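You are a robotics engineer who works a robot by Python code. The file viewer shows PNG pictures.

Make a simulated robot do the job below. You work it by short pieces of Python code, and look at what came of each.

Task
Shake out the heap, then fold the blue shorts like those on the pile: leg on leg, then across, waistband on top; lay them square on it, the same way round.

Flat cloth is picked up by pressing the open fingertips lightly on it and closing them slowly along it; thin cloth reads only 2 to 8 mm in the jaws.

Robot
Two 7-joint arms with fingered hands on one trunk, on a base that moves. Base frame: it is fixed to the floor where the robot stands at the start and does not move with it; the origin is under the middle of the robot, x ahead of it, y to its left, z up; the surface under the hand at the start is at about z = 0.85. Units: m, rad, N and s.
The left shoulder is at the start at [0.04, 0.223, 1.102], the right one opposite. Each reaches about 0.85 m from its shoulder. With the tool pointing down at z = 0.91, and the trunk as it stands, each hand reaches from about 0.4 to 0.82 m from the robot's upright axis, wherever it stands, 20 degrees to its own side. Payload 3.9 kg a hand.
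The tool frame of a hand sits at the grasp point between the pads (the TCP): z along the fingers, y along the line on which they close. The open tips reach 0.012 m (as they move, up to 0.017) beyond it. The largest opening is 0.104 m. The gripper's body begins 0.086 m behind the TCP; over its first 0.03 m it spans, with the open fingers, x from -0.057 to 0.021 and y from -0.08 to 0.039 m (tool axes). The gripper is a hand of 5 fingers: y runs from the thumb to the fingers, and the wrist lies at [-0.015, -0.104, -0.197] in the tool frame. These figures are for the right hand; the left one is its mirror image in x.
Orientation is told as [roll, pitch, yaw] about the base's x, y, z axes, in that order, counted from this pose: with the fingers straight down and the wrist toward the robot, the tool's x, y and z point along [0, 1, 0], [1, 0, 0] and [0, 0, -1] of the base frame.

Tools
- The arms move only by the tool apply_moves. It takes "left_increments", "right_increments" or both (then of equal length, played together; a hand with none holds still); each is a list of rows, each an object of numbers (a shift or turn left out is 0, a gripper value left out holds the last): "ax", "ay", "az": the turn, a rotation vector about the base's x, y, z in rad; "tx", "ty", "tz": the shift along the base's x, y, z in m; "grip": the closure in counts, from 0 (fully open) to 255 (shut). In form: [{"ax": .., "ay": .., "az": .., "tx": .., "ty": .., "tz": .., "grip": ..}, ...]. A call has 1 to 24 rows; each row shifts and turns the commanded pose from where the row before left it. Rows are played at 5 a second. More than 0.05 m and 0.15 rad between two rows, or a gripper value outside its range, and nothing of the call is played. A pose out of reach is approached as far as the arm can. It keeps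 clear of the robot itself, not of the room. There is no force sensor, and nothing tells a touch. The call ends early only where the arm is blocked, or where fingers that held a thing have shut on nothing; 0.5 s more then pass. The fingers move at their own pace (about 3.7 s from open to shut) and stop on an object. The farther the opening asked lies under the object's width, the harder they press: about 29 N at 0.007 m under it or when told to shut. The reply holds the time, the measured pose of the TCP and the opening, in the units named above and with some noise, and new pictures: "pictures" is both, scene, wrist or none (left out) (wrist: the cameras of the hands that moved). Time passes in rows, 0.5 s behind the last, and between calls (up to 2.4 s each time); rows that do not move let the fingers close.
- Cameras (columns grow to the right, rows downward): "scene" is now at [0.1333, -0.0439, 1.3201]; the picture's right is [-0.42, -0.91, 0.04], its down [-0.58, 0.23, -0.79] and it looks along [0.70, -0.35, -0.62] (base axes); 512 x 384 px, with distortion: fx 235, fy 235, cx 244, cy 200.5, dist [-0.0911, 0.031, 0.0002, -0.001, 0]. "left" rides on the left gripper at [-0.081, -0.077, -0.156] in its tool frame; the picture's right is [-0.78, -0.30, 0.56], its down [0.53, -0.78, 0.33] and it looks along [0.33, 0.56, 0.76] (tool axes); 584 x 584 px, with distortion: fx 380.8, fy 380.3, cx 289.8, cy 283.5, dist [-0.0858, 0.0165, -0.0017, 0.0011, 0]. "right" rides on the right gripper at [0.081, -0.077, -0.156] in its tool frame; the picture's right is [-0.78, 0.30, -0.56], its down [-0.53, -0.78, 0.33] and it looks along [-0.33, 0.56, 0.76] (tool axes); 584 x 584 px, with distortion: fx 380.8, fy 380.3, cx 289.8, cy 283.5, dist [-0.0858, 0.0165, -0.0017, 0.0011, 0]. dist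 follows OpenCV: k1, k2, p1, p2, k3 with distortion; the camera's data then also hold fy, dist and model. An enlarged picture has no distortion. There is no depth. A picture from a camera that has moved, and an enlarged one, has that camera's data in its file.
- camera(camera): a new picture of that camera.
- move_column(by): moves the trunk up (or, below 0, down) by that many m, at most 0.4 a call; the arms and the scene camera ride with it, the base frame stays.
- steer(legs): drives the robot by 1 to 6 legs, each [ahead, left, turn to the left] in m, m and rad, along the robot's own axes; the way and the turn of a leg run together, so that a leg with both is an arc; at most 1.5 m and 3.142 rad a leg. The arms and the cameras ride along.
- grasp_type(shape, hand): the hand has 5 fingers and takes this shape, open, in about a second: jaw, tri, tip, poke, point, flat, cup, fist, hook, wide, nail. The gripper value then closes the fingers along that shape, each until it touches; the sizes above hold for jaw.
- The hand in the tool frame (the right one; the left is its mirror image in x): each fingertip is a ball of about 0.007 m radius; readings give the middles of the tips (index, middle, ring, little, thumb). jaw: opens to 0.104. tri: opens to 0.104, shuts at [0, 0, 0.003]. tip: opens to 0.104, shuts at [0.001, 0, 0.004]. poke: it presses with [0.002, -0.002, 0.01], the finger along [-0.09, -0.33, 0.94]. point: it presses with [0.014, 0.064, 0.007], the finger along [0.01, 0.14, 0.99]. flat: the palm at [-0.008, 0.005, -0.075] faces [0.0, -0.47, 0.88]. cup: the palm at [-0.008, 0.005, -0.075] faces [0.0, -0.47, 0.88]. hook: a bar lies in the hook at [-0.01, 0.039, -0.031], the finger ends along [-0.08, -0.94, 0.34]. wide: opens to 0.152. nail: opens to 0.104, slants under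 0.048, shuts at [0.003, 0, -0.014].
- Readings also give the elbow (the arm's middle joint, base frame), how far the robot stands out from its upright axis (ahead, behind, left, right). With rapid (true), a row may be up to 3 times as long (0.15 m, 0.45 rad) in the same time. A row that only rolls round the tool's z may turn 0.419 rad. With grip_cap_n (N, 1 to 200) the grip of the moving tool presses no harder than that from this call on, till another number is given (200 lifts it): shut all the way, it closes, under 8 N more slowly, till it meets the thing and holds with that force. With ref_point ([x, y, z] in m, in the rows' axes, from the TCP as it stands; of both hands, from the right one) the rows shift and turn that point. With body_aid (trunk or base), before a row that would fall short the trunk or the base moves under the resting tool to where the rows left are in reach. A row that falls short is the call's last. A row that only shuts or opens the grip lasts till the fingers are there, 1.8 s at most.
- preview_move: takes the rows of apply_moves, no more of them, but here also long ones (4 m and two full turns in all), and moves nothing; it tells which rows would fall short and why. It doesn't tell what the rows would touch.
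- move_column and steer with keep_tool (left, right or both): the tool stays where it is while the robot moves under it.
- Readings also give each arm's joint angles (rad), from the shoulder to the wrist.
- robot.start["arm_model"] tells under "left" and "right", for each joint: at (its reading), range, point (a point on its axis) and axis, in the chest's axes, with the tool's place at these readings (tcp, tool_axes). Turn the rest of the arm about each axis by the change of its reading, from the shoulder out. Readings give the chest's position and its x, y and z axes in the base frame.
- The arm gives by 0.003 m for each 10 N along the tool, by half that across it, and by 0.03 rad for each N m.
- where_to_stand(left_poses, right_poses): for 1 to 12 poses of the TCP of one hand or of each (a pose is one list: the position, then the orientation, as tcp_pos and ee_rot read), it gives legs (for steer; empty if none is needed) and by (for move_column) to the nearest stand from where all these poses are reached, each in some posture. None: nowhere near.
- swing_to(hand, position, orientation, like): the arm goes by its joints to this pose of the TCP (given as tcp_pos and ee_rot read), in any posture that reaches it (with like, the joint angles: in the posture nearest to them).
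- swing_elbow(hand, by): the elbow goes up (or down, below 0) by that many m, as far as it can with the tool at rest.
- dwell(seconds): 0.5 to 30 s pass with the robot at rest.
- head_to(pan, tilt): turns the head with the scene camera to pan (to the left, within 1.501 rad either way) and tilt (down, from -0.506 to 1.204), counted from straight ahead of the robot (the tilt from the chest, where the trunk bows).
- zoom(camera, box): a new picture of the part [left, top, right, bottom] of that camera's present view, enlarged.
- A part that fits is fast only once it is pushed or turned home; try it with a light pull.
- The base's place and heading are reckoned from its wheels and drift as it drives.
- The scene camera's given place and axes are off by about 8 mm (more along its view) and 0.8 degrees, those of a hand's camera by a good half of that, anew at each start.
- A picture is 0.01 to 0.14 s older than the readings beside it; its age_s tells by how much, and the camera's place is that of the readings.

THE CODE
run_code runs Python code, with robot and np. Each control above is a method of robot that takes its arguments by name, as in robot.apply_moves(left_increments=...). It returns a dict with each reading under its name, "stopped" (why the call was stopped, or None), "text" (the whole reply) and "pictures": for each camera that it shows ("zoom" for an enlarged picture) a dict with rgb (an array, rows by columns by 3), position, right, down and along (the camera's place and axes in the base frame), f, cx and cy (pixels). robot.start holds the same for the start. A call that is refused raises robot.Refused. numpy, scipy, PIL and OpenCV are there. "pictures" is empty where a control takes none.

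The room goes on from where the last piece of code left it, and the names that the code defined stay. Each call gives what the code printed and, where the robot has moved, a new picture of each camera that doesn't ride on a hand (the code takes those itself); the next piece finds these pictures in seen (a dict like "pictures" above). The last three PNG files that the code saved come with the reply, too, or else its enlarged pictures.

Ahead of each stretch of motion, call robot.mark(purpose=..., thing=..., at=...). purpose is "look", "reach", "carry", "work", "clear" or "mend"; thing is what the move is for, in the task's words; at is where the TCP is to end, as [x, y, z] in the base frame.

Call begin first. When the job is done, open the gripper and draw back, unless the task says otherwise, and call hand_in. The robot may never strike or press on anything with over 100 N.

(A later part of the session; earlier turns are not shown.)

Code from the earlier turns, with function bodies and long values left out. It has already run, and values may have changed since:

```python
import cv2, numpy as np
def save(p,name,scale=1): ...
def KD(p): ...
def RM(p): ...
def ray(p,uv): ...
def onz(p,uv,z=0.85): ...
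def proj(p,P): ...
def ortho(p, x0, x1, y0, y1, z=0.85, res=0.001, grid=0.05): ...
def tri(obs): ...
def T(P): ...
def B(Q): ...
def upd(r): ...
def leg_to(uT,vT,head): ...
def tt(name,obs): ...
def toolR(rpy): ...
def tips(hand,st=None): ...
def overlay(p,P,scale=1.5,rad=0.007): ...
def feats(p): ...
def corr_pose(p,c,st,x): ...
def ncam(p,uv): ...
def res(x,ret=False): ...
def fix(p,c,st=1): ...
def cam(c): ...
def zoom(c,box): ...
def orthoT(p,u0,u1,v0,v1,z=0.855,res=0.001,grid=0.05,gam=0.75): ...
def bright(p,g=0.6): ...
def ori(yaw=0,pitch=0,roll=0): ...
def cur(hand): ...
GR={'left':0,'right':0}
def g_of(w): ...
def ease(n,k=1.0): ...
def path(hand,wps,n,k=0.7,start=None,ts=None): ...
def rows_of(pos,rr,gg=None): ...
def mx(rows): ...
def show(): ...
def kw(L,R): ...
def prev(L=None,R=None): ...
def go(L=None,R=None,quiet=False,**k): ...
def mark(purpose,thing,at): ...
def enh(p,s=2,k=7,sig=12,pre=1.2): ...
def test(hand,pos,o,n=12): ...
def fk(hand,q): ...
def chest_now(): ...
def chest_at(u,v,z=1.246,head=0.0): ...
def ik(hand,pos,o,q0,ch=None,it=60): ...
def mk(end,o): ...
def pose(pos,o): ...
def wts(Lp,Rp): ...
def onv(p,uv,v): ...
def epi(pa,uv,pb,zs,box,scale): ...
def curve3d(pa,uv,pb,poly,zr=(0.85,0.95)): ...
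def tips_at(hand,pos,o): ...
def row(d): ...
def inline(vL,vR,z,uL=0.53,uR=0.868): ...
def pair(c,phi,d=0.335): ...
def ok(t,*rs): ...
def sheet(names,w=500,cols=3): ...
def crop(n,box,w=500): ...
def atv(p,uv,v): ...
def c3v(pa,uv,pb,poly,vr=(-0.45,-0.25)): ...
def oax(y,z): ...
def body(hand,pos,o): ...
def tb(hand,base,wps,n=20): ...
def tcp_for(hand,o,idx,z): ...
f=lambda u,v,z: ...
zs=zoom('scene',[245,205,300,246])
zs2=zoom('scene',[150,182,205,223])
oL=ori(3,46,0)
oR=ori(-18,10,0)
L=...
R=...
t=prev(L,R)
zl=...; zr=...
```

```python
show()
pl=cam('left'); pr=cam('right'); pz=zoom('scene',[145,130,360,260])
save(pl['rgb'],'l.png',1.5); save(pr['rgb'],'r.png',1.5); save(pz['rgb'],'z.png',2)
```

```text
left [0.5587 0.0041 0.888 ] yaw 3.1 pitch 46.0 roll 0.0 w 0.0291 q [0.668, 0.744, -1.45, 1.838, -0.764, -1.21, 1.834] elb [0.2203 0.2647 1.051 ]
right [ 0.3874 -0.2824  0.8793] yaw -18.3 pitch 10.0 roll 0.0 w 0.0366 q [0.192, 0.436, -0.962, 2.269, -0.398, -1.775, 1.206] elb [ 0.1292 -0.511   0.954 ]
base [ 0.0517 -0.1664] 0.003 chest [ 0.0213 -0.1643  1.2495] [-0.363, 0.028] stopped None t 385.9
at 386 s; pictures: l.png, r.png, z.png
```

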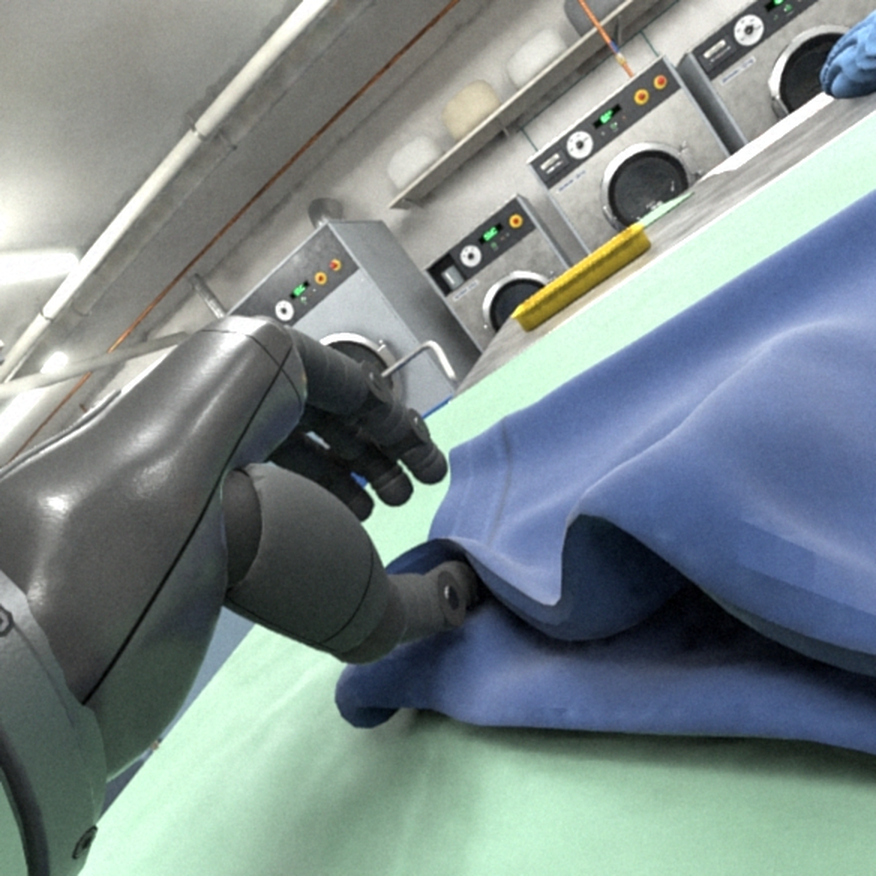

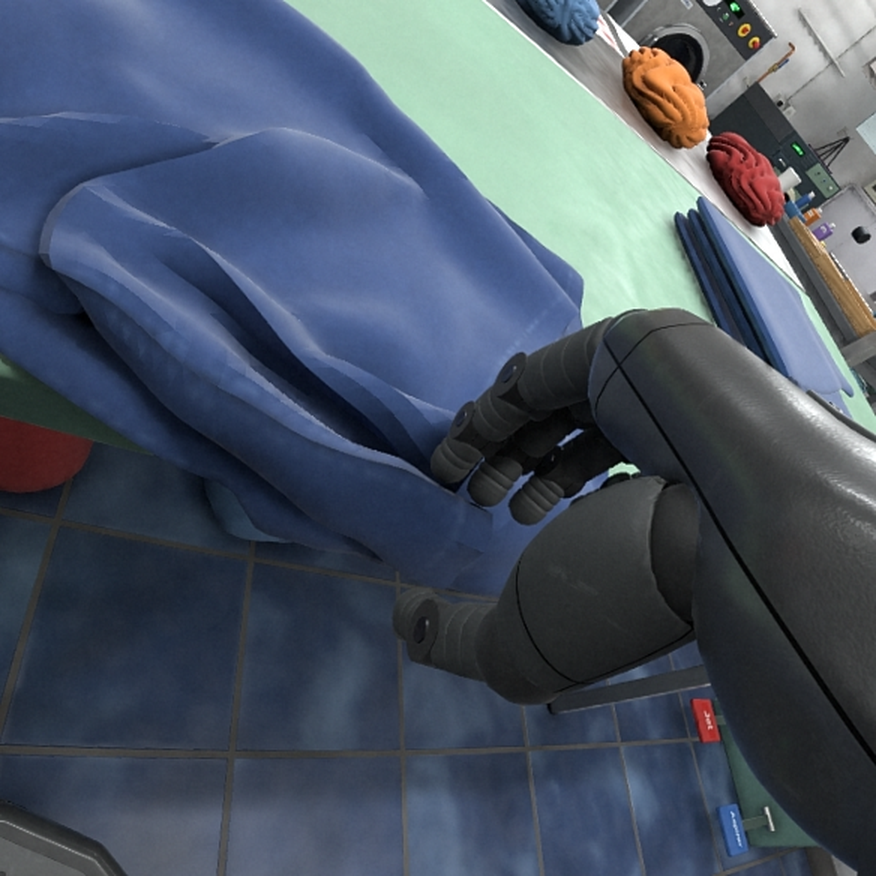

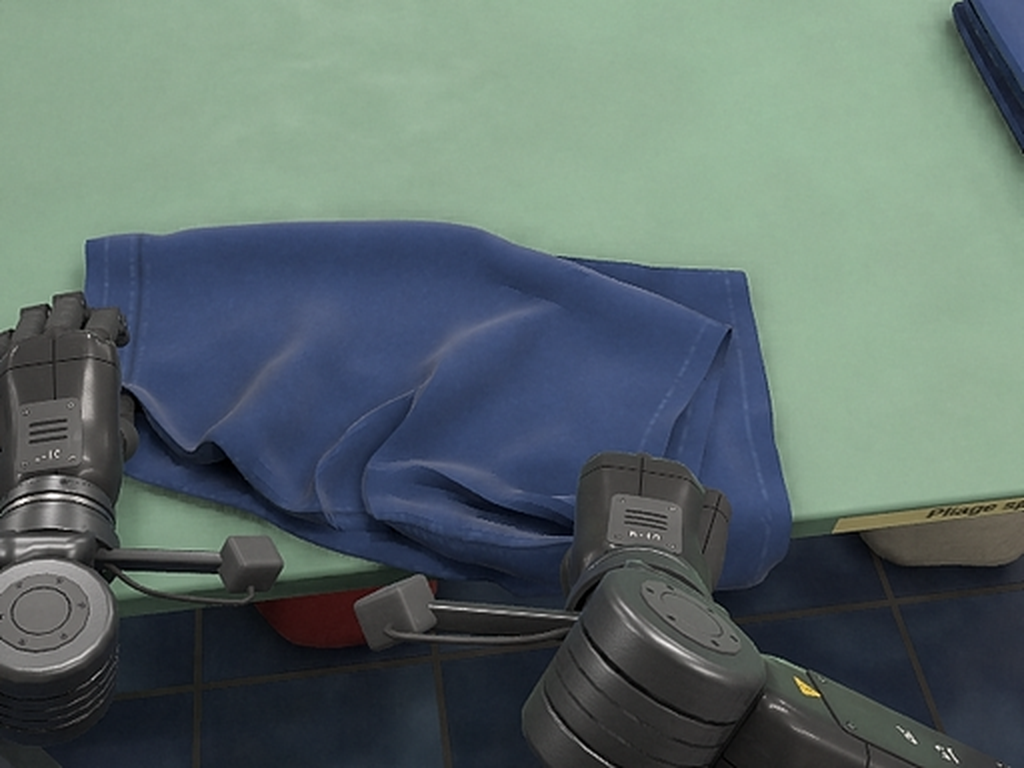

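```python
mark('mend','blue shorts: upper leg\'s side seam',cur('right')[0])
print(GR)
L=[dict(grip=int(g)) for g in np.linspace(GR['left'],255,7)[1:]]+[{}]
R=[dict(grip=int(g)) for g in np.linspace(GR['right'],255,7)[1:]]+[{}]
r=go(L,R,pictures='wrist')
pl=r['pictures']['left'];pr=r['pictures']['right']
save(pl,'l.png',1.5); save(pr,'r.png',1.5)
```

```text
{'left': 181, 'right': 162}
left [0.5586 0.0041 0.8879] yaw 3.0 pitch 46.0 roll 0.1 w 0.0024 q [0.667, 0.744, -1.45, 1.838, -0.766, -1.21, 1.834] elb [0.2203 0.2647 1.051 ]
right [ 0.3874 -0.282   0.8798] yaw -18.3 pitch 10.0 roll 0.0 w 0.0 q [0.194, 0.435, -0.962, 2.269, -0.398, -1.777, 1.204] elb [ 0.1292 -0.511   0.953 ]
base [ 0.0517 -0.1664] 0.003 chest [ 0.0214 -0.1642  1.2495] [-0.363, 0.028] stopped None t 389.6
at 390 s; pictures: scene, l.png, r.png
```

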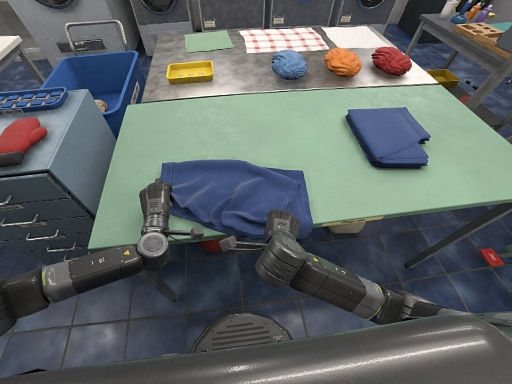

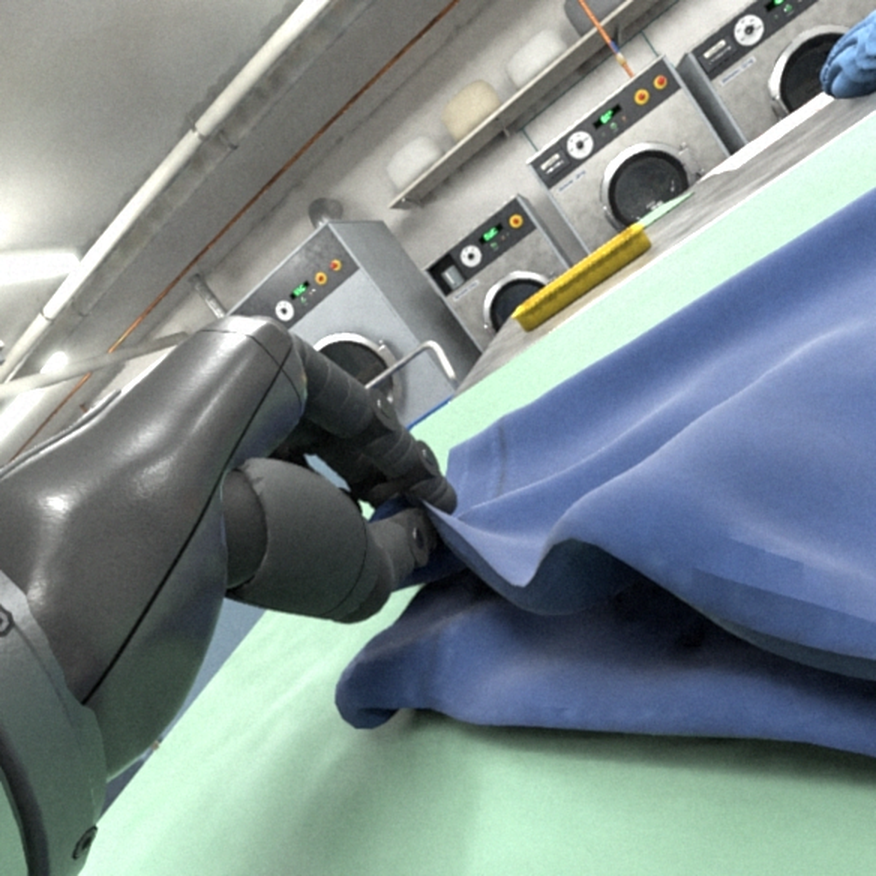

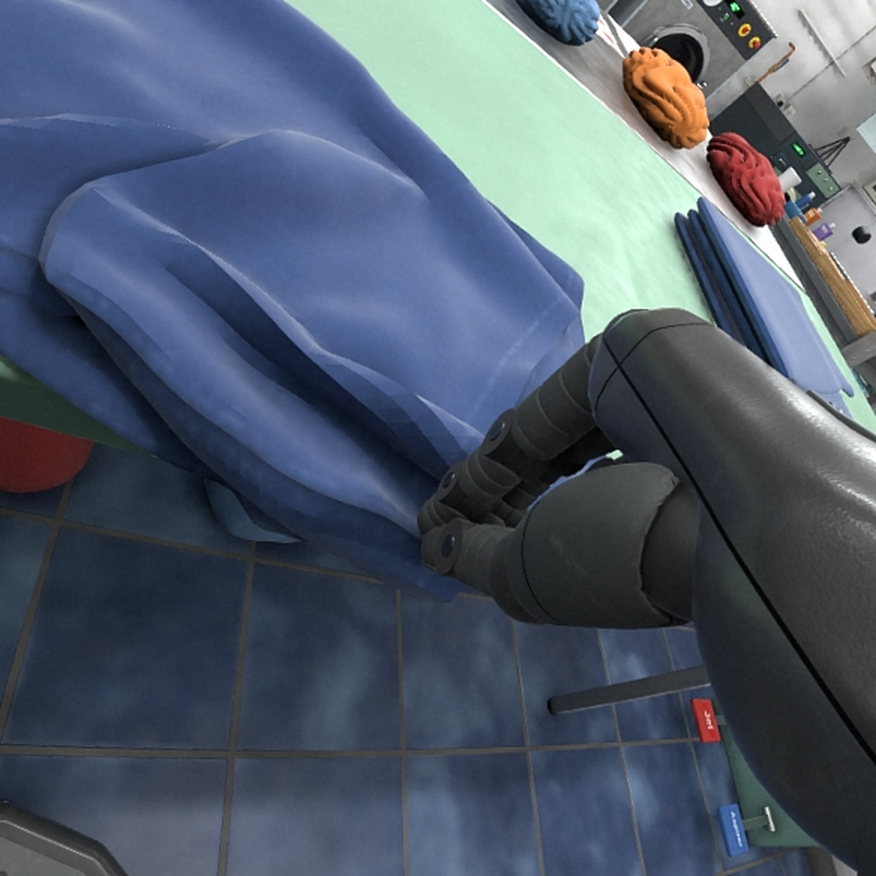

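```python
z=zoom('right',[220,280,400,420]); save(enh(z,1.5,k=4),'z.png')
z2=zoom('scene',[220,190,330,260]); save(enh(z2,2,k=4),'z2.png')
print(T(tips('right')))
```

```text
[[ 0.3938 -0.28    0.8761]
 [ 0.3873 -0.2924  0.8761]
 [ 0.3775 -0.3075  0.8789]
 [ 0.3725 -0.3215  0.8925]
 [ 0.385  -0.2832  0.8765]]
at 392 s; pictures: z.png, z2.png
```

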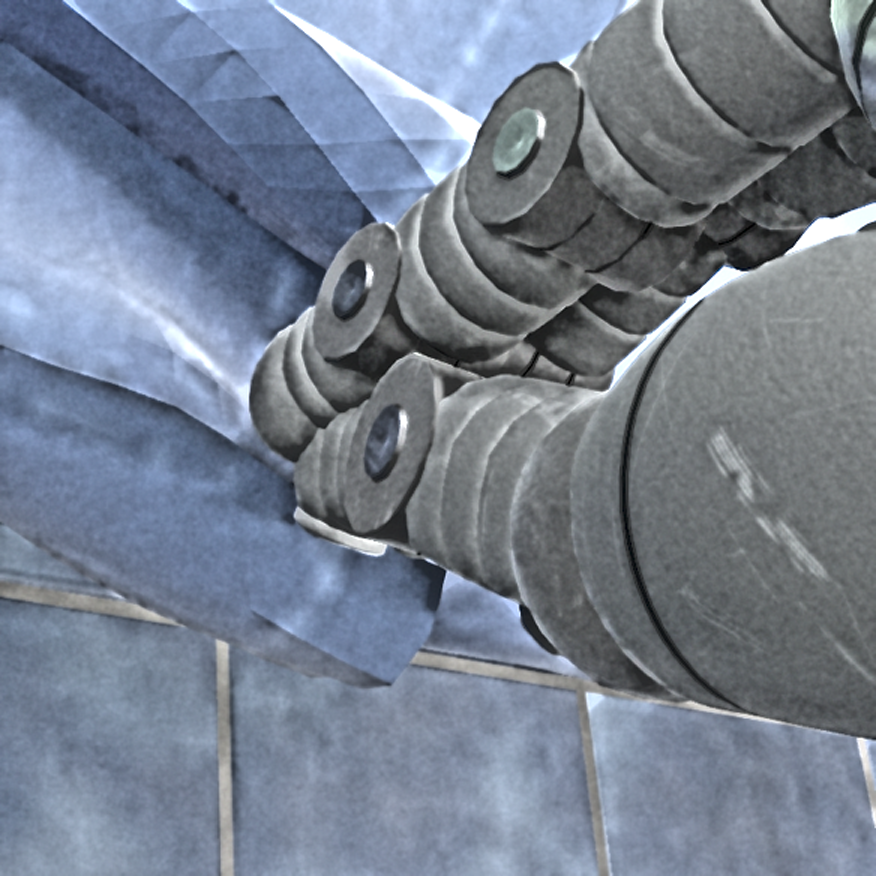

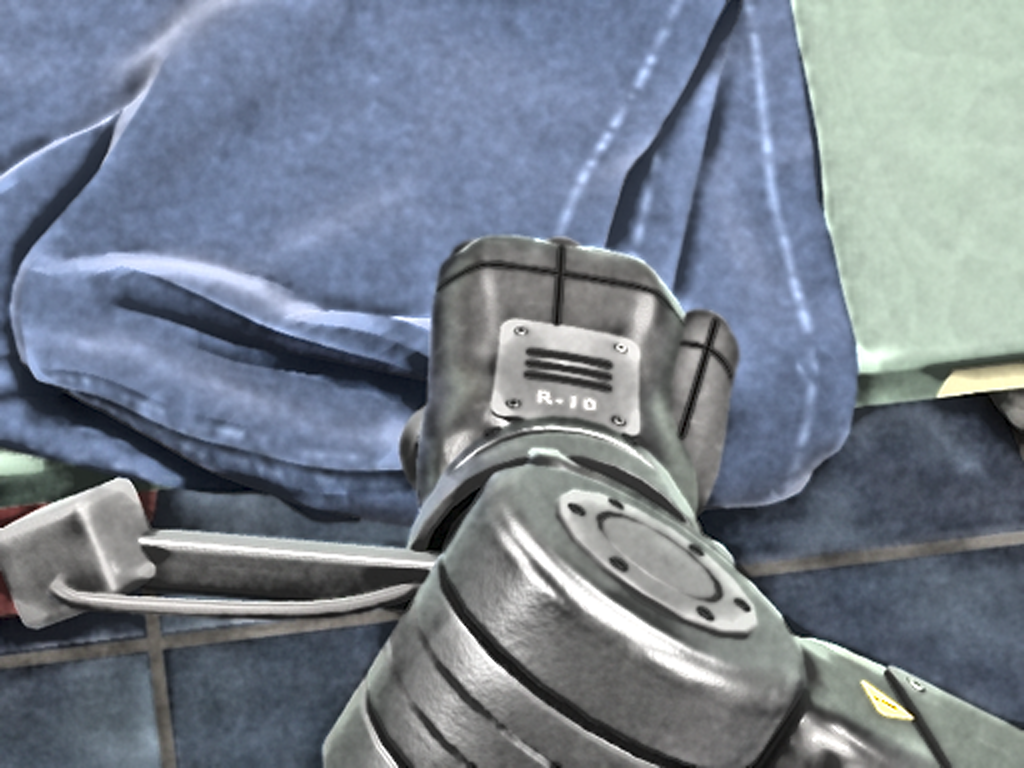

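```python
R=[row([0.003,0,0.007]),row([0.005,0,0.009]),row([0.004,0,0.007])]
r=go(None,R,pictures='wrist')
pr=r['pictures']['right']; save(pr,'r.png',1.5)
z=zoom('right',[200,260,400,430]); save(enh(z,1.5,k=3),'z.png')
```

```text
left [0.5586 0.0041 0.888 ] yaw 3.0 pitch 46.0 roll 0.0 w 0.0018 q [0.668, 0.744, -1.45, 1.84, -0.764, -1.21, 1.833] elb [0.2199 0.2656 1.05  ]
right [ 0.3993 -0.2822  0.903 ] yaw -18.3 pitch 10.0 roll 0.0 w 0.0 q [0.257, 0.415, -0.937, 2.293, -0.347, -1.84, 1.162] elb [ 0.1497 -0.5056  0.956 ]
base [ 0.0517 -0.1664] 0.003 chest [ 0.0215 -0.1642  1.249 ] [-0.363, 0.028] stopped None t 395.6
at 396 s; pictures: scene, r.png, z.png
```

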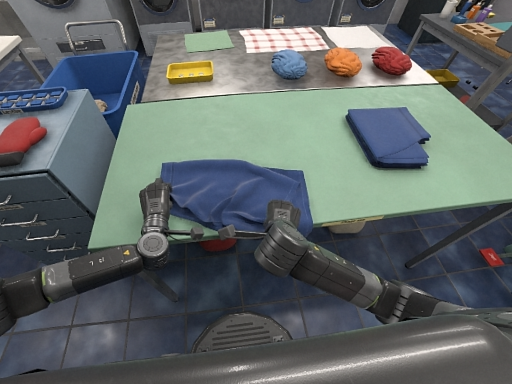

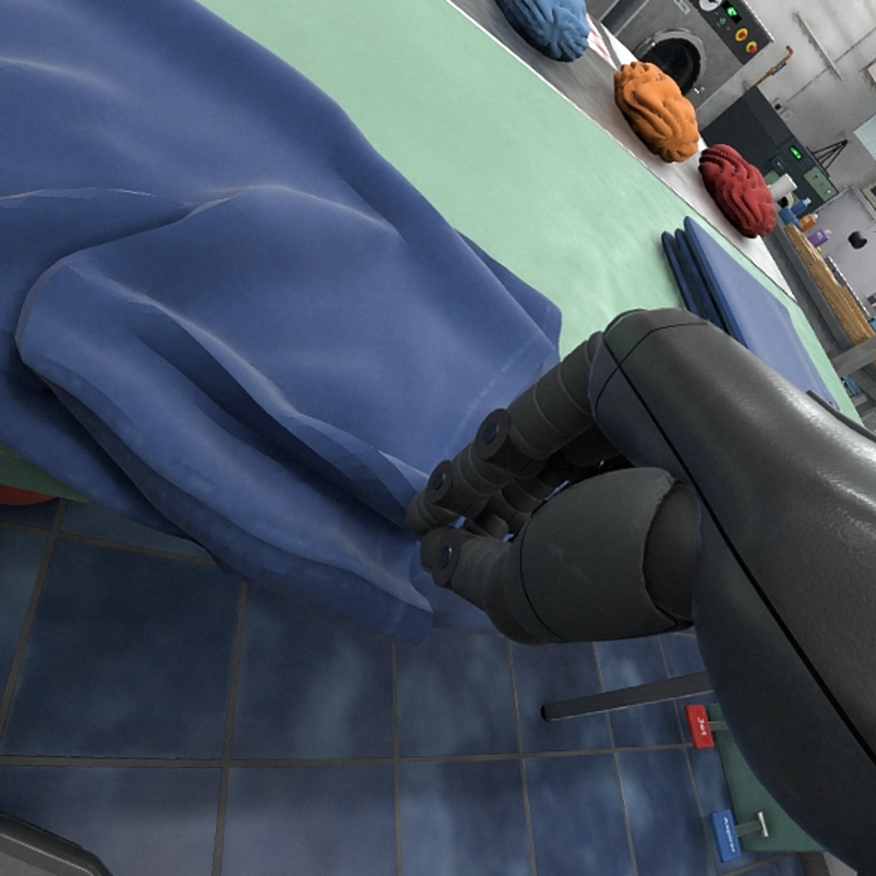

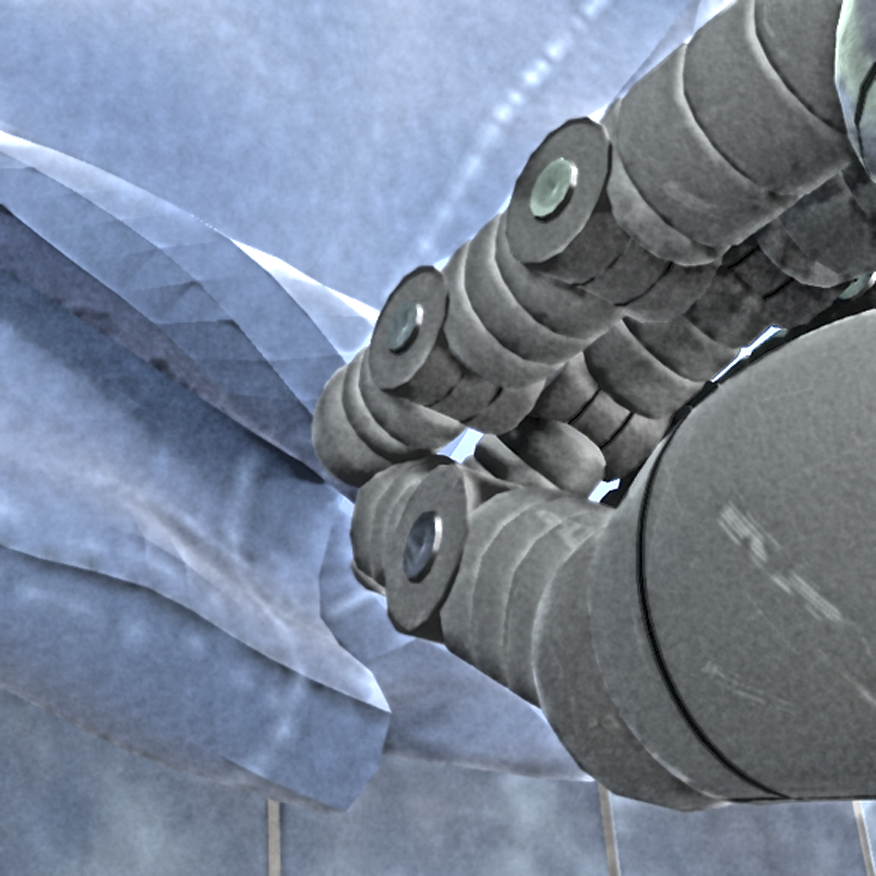

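```python
zs=zoom('scene',[200,185,320,265]); save(enh(zs,2,k=3),'z2.png')
zr=zoom('right',[130,280,370,460]); save(enh(zr,1.5,k=3),'z.png')
print(T(zr['position']),T(zs['position']))
for z in (0.84,0.85,0.86,0.87,0.88):
    print(z,np.round(T(onz(pr,np.array([[430,610],[415,645],[300,560],[200,500],[100,410]])/1.5,z)),3).tolist())
```

```text
[ 0.3319 -0.1752  1.0356] [ 0.1195 -0.1729  1.4479]
0.84 [[0.393, -0.326, 0.84], [0.377, -0.317, 0.84], [0.405, -0.263, 0.84], [0.421, -0.221, 0.84], [0.447, -0.18, 0.84]]
0.85 [[0.39, -0.318, 0.85], [0.375, -0.31, 0.85], [0.402, -0.258, 0.85], [0.417, -0.219, 0.85], [0.441, -0.18, 0.85]]
0.86 [[0.386, -0.311, 0.86], [0.372, -0.303, 0.86], [0.398, -0.254, 0.86], [0.412, -0.216, 0.86], [0.435, -0.179, 0.86]]
0.87 [[0.383, -0.303, 0.87], [0.37, -0.296, 0.87], [0.394, -0.25, 0.87], [0.407, -0.214, 0.87], [0.429, -0.179, 0.87]]
0.88 [[0.38, -0.296, 0.88], [0.367, -0.288, 0.88], [0.39, -0.245, 0.88], [0.403, -0.211, 0.88], [0.423, -0.178, 0.88]]
at 396 s; pictures: z2.png, z.png
```

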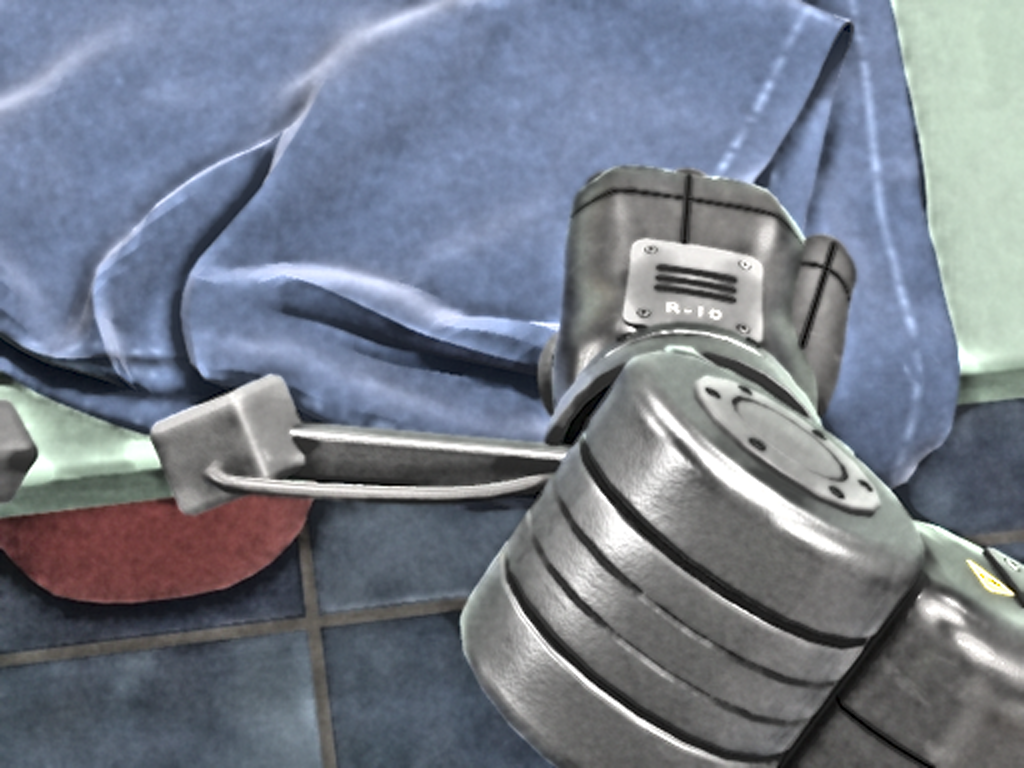

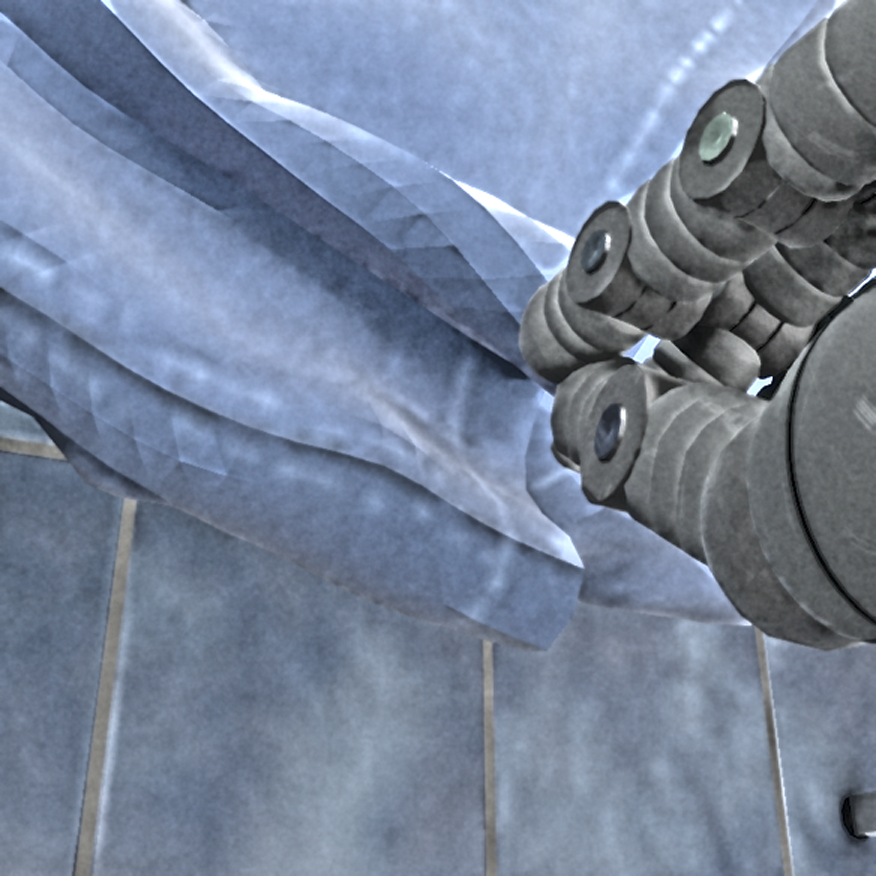

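```python
pprev=dict(pr); pprev['position']=np.array(pr['position'])+B([-0.0119,0.0002,-0.0232])
tt('corner tip',[(pprev,(455,601),1.5),(pr,(416,645),1.5)])
tt('bend',[(pprev,(46,262),1.5),(pr,(20,345),1.5)])
tt('ridge',[(pprev,(275,130),1.5),(pr,(265,187),1.5)])
tt('inner lower',[(pprev,(583,283),1.5),(pr,(560,308),1.5)])
# is the corner seen from the left camera?
pl=cam('left')
pts=B(np.array([[0.375,-0.31,0.85],[0.37,-0.296,0.87]]))
print(proj(pl,pts))
save(enh(pr,1.5,k=3),'r.png')
```

```text
corner tip [ 0.3716 -0.3032  0.8608] [0.0007 0.0007]
bend [ 0.4342 -0.1538  0.8838] [0.0001 0.0001]
ridge [ 0.5642 -0.2118  0.8758] [0.0033 0.0033]
inner lower [ 0.6405 -0.4646  0.8509] [0.002 0.002]
[[-791.539   462.1564]
 [-526.3603  464.129 ]]
at 396 s; pictures: r.png
```

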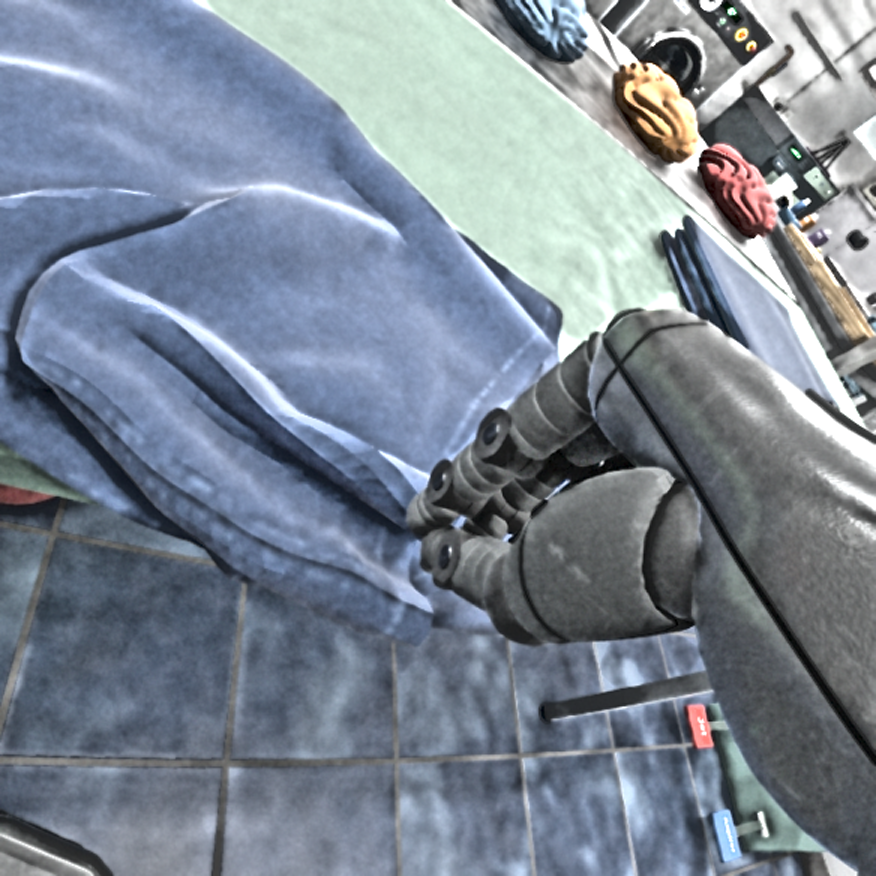

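```python
poly=np.array([[365,560],[440,580],[520,590],[720,592],[760,585],[790,520]])/2
print(curve3d(pr,np.array([470,632])/1.5,pz,poly,(0.76,0.88)))
print(curve3d(pprev,np.array([300,543])/1.5,pz,poly,(0.76,0.88)))
print(curve3d(pprev,np.array([400,578])/1.5,pz,poly,(0.76,0.88)))
for yaw,pt in [(-12,45),(-5,45),(5,45),(-12,38)]:
    o=ori(yaw,pt,0)
    R=rows_of(*path('right',[([0.372,-0.279,0.897],ori((yaw-18)/2,30,0),g_of(0.03)),([0.366,-0.279,0.873],o,g_of(0.042)),([0.396,-0.285,0.864],o,g_of(0.042))],14))
    print(yaw,pt); t=prev(None,R)
```

```text
(array([ 0.3904, -0.3636,  0.8223]), np.float64(0.0))
(array([ 0.4247, -0.2876,  0.76  ]), np.float64(3.6))
(array([ 0.4155, -0.3491,  0.76  ]), np.float64(4.2))
-12 45
every row is in reach [(np.float64(0.014), np.float64(0.071))]
-5 45
every row is in reach [(np.float64(0.0145), np.float64(0.074))]
5 45
every row is in reach [(np.float64(0.0155), np.float64(0.082))]
-12 38
every row is in reach [(np.float64(0.0122), np.float64(0.059))]
at 396 s; pictures: scene
```

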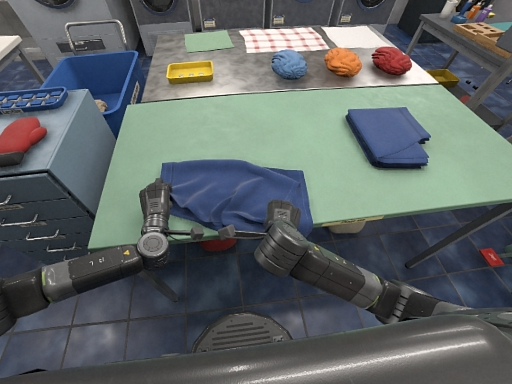

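```python
o=ori(-12,45,0)
mark('mend','blue shorts: upper leg\'s hem corner',[0.396,-0.284,0.864])
R=rows_of(*path('right',[([0.372,-0.279,0.897],ori(-15,30,0),g_of(0.03)),([0.364,-0.277,0.875],o,g_of(0.042)),([0.376,-0.280,0.868],o,g_of(0.042))],10))
t=prev(None,R)
if ok(t,R):
    r=go(None,R,pictures='wrist'); pr2=r['pictures']['right']; save(enh(pr2,1.5,k=2),'r.png')
    print(T(tips('right')))
    z=zoom('right',[180,260,400,460]); save(enh(z,1.5,k=3),'z.png')
```

```text
every row is in reach [(np.float64(0.0122), np.float64(0.092))]
left [0.5584 0.0041 0.8881] yaw 3.0 pitch 46.0 roll 0.1 w 0.0018 q [0.668, 0.745, -1.45, 1.841, -0.763, -1.211, 1.833] elb [0.2208 0.266  1.05  ]
right [ 0.3757 -0.2802  0.8678] yaw -11.7 pitch 45.0 roll -0.3 w 0.0402 q [0.112, 0.559, -1.337, 2.065, -1.203, -1.564, 1.597] elb [ 0.097  -0.5453  0.963 ]
base [ 0.0517 -0.1664] 0.003 chest [ 0.0212 -0.1643  1.2482] [-0.363, 0.028] stopped None t 398.2
[[ 0.3993 -0.2791  0.8845]
 [ 0.3955 -0.2963  0.8844]
 [ 0.39   -0.3121  0.8871]
 [ 0.3798 -0.3253  0.8993]
 [ 0.3576 -0.2771  0.8455]]
at 398 s; pictures: scene, r.png, z.png
```

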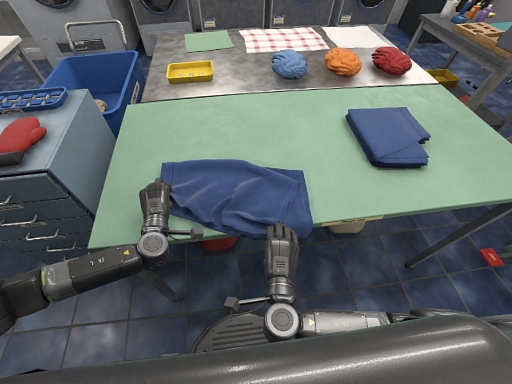

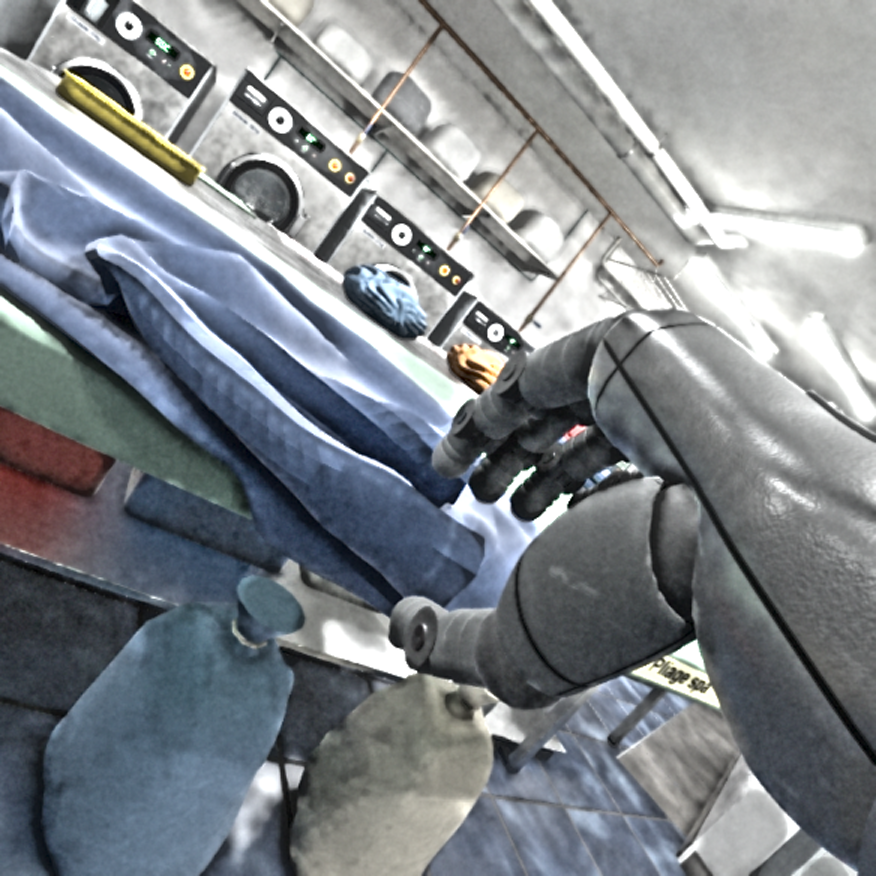

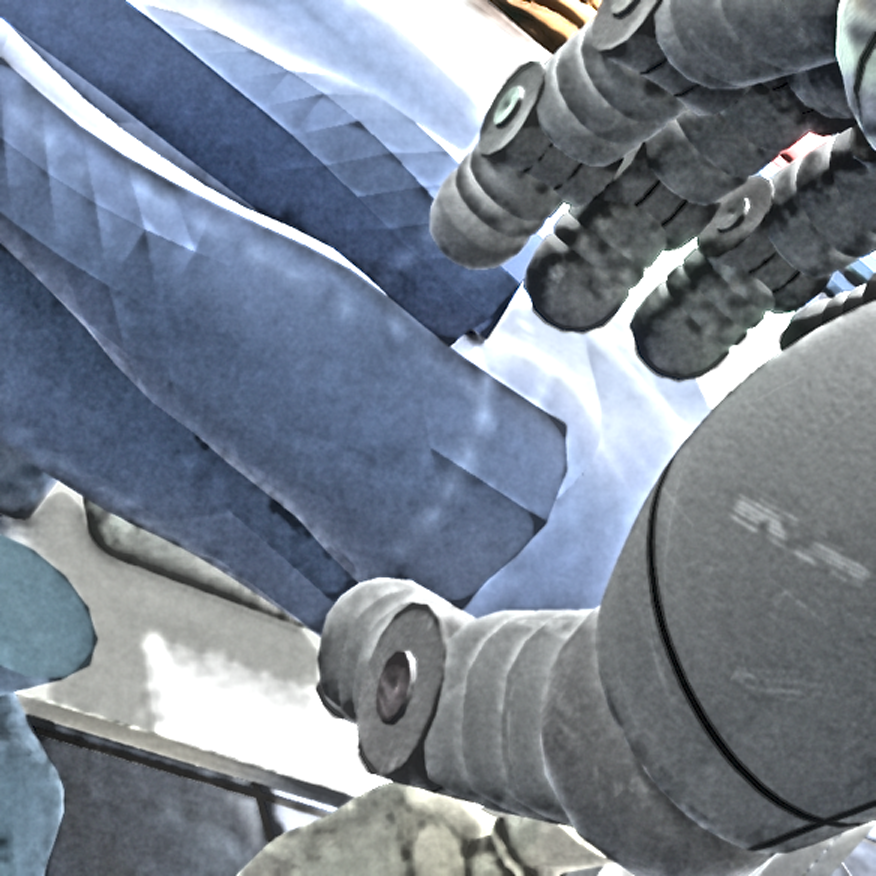

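```python
tt('top',[(pr,(431,609),1.5),(pr2,(484,540),1.5)])
tt('tip',[(pr,(416,645),1.5),(pr2,(475,577),1.5)])
c=T(pr2['position']);print(c)
for name,uv in [('under hem',(445,607)),('under',(400,597)),('under2',(345,550)),('lower edge',(385,612)),('lower edge2',(330,585))]:
    P=T(onz(pr2,[np.array(uv)/1.5],0.85))[0]; d=(P-c)
    print(name,[np.round(c+d*(u-c[0])/d[0],3).tolist() for u in (0.37,0.385,0.40,0.415)])
```

```text
top [ 0.3831 -0.3053  0.8697] [0.0014 0.0014]
tip [ 0.3719 -0.3038  0.86  ] [0.0006 0.0006]
[ 0.2311 -0.1663  0.9225]
under hem [[0.37, -0.301, 0.846], [0.385, -0.316, 0.838], [0.4, -0.33, 0.829], [0.415, -0.345, 0.821]]
under [[0.37, -0.282, 0.843], [0.385, -0.295, 0.834], [0.4, -0.307, 0.826], [0.415, -0.32, 0.817]]
under2 [[0.37, -0.254, 0.851], [0.385, -0.263, 0.843], [0.4, -0.273, 0.836], [0.415, -0.282, 0.828]]
lower edge [[0.37, -0.281, 0.836], [0.385, -0.294, 0.826], [0.4, -0.306, 0.817], [0.415, -0.319, 0.808]]
lower edge2 [[0.37, -0.257, 0.838], [0.385, -0.267, 0.829], [0.4, -0.277, 0.82], [0.415, -0.287, 0.81]]
at 398 s; pictures: none, as the robot has not moved
```

```python
R=rows_of(*path('right',[([0.381,-0.281,0.859],o,None),([0.392,-0.284,0.857],o,None)],4))
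R+=[dict(grip=int(g)) for g in np.linspace(GR['right'],255,7)[1:]]+[{}]
r=go(None,R,pictures='wrist'); pr3=r['pictures']['right']; save(enh(pr3,1.5,k=2),'r.png')
z=zoom('right',[180,260,400,460]); save(enh(z,1.5,k=3),'z.png')
```

```text
left [0.5584 0.0041 0.888 ] yaw 3.0 pitch 46.0 roll 0.1 w 0.0018 q [0.668, 0.745, -1.45, 1.841, -0.763, -1.211, 1.833] elb [0.2208 0.266  1.05  ]
right [ 0.3918 -0.2833  0.8568] yaw -11.8 pitch 44.9 roll -0.2 w 0.0081 q [0.131, 0.555, -1.312, 2.012, -1.175, -1.525, 1.63] elb [ 0.102  -0.5442  0.963 ]
base [ 0.0517 -0.1664] 0.003 chest [ 0.0213 -0.1643  1.2482] [-0.363, 0.028] stopped None t 401.6
at 402 s; pictures: scene, r.png, z.png
```

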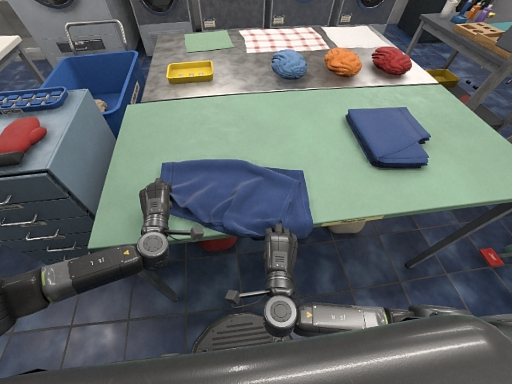

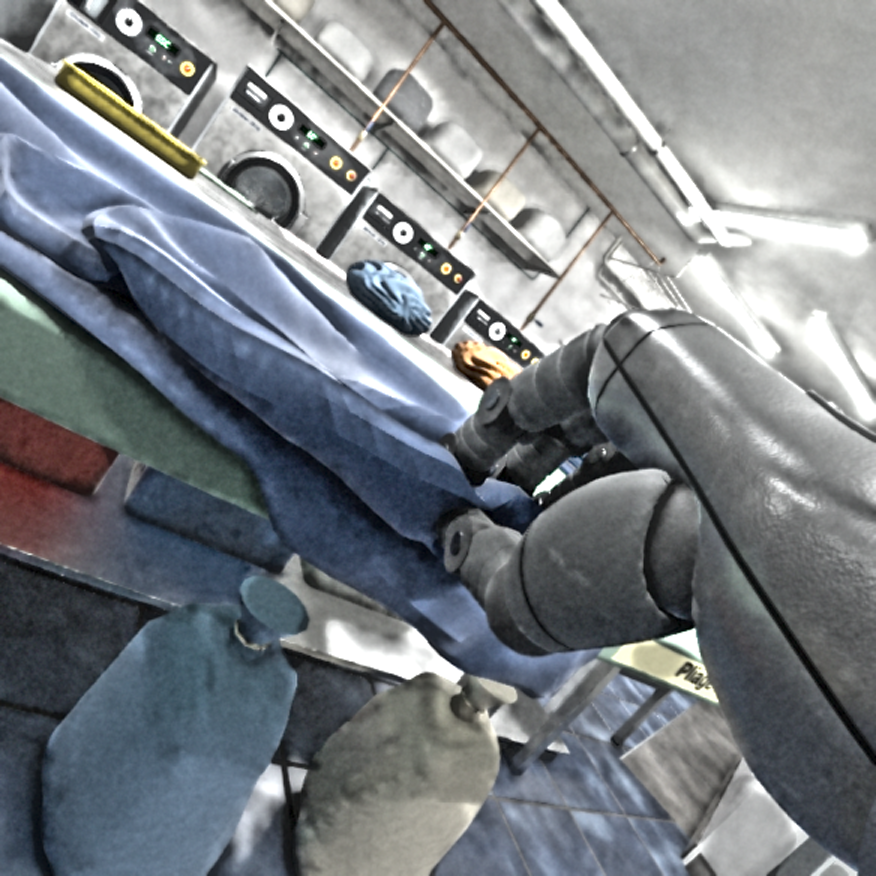

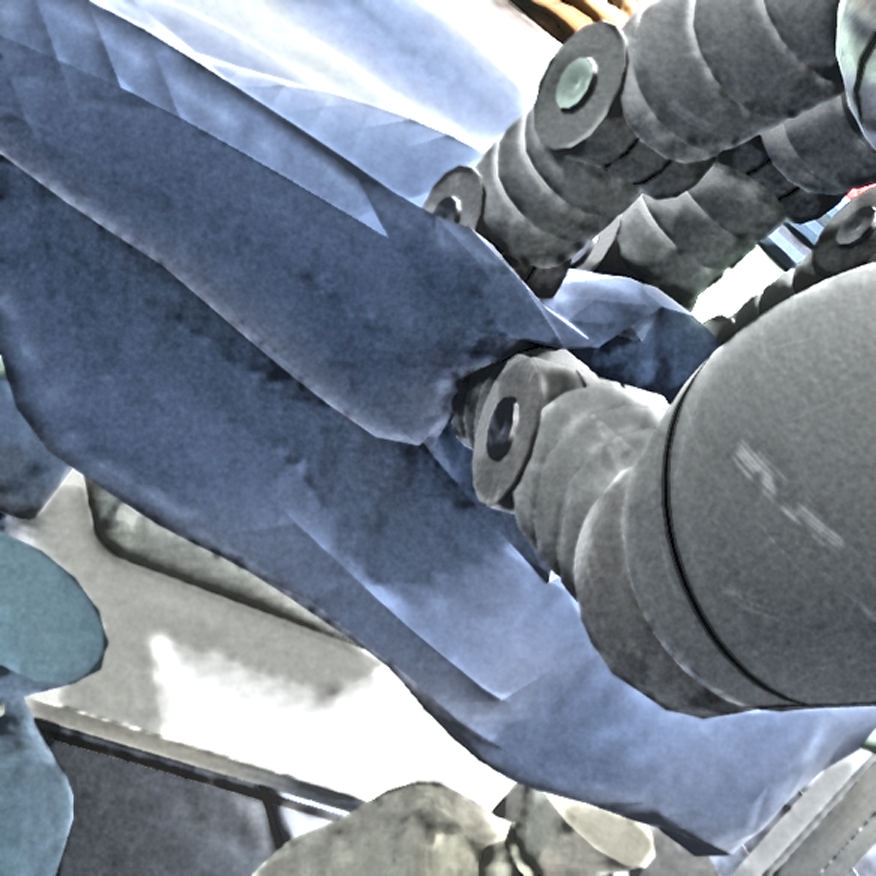

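```python
zs=zoom('scene',[145,130,360,260]); save(orthoT(zs,0.33,0.80,-0.52,0.14,z=0.857,res=0.0007),'o.png')
L=rows_of(*path('left',[([0.585,0.012,0.945],ori(-3,35,0),None),([0.64,0.02,0.995],ori(-5,22,0),None)],12))
R=rows_of(*path('right',[([0.43,-0.32,0.95],ori(-12,35,0),None),([0.53,-0.37,1.05],ori(-8,25,0),None),([0.60,-0.38,1.09],ori(-5,20,0),None)],12))
t=prev(L,R)
for u in (0.72,0.76,0.80):
    print(u,test('left',[u,0.02,1.0],ori(0,15,0)),'|',test('right',[u,-0.385,1.12],ori(0,15,0)))
```

```text
every row is in reach [(np.float64(0.0156), np.float64(0.052)), (np.float64(0.0404), np.float64(0.053))]
0.72 every row is in reach | every row is in reach
0.76 every row is in reach | every row is in reach
0.8 every row is in reach | every row is in reach
at 402 s; pictures: scene, o.png
```

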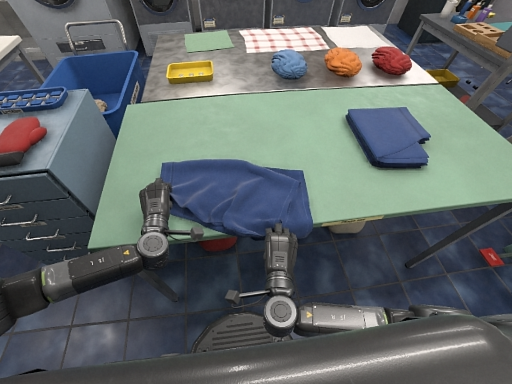

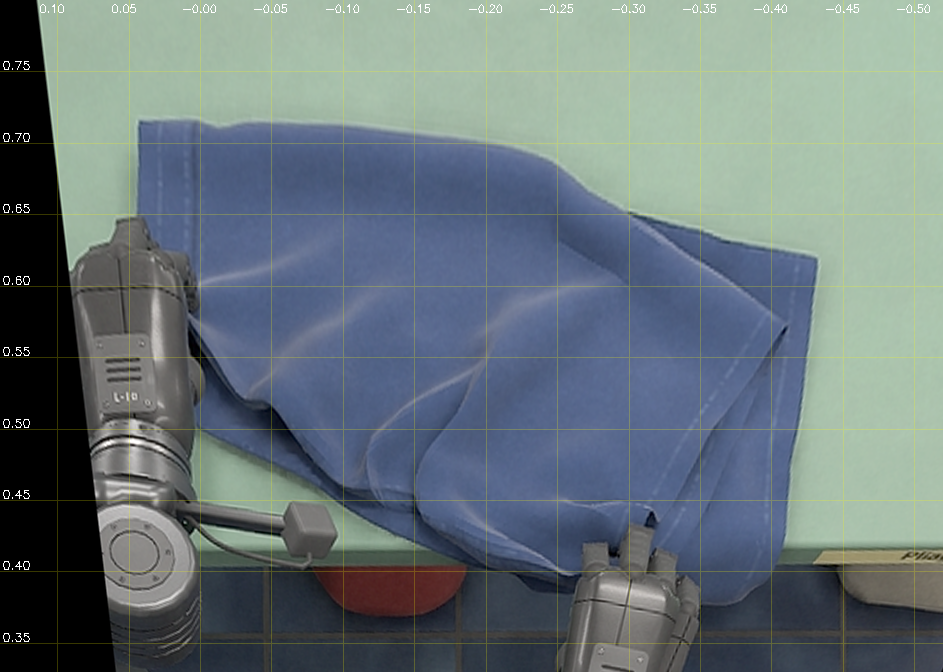

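```python
L=rows_of(*path('left',[([0.59,0.012,0.945],ori(-3,35,0),None),([0.675,0.02,0.995],ori(-4,15,0),None)],14))
R=rows_of(*path('right',[([0.43,-0.315,0.94],ori(-12,35,0),None),([0.54,-0.365,1.04],ori(-8,25,0),None),([0.65,-0.382,1.10],ori(-4,15,0),None)],14))
t=prev(L,R)
if ok(t,L,R):
    mark('mend','blue shorts: upper half',[0.65,-0.382,1.10])
    r=go(L,R,pictures='wrist'); pl=r['pictures']['left'];pr=r['pictures']['right']
    save(enh(pl,1.5,k=2),'l.png');save(enh(pr,1.5,k=2),'r.png')
    zs=zoom('scene',[135,70,385,260]); save(enh(zs,2,k=2),'z.png')
```

```text
every row is in reach [(np.float64(0.0156), np.float64(0.057)), (np.float64(0.0389), np.float64(0.052))]
left [0.6763 0.019  0.9952] yaw -4.0 pitch 15.1 roll -0.1 w 0.0018 q [1.293, 0.724, -1.436, 1.59, 0.597, -0.941, 1.065] elb [0.311  0.2607 1.18  ]
right [ 0.6516 -0.3822  1.1001] yaw -4.1 pitch 15.2 roll 0.5 w 0.0021 q [1.007, 0.611, -0.695, 1.752, 0.487, -1.457, 0.73] elb [ 0.3019 -0.5651  1.114 ]
base [ 0.0517 -0.1664] 0.003 chest [ 0.0241 -0.1647  1.2487] [-0.363, 0.028] stopped None t 405.5
at 407 s; pictures: scene, l.png, r.png, z.png
```

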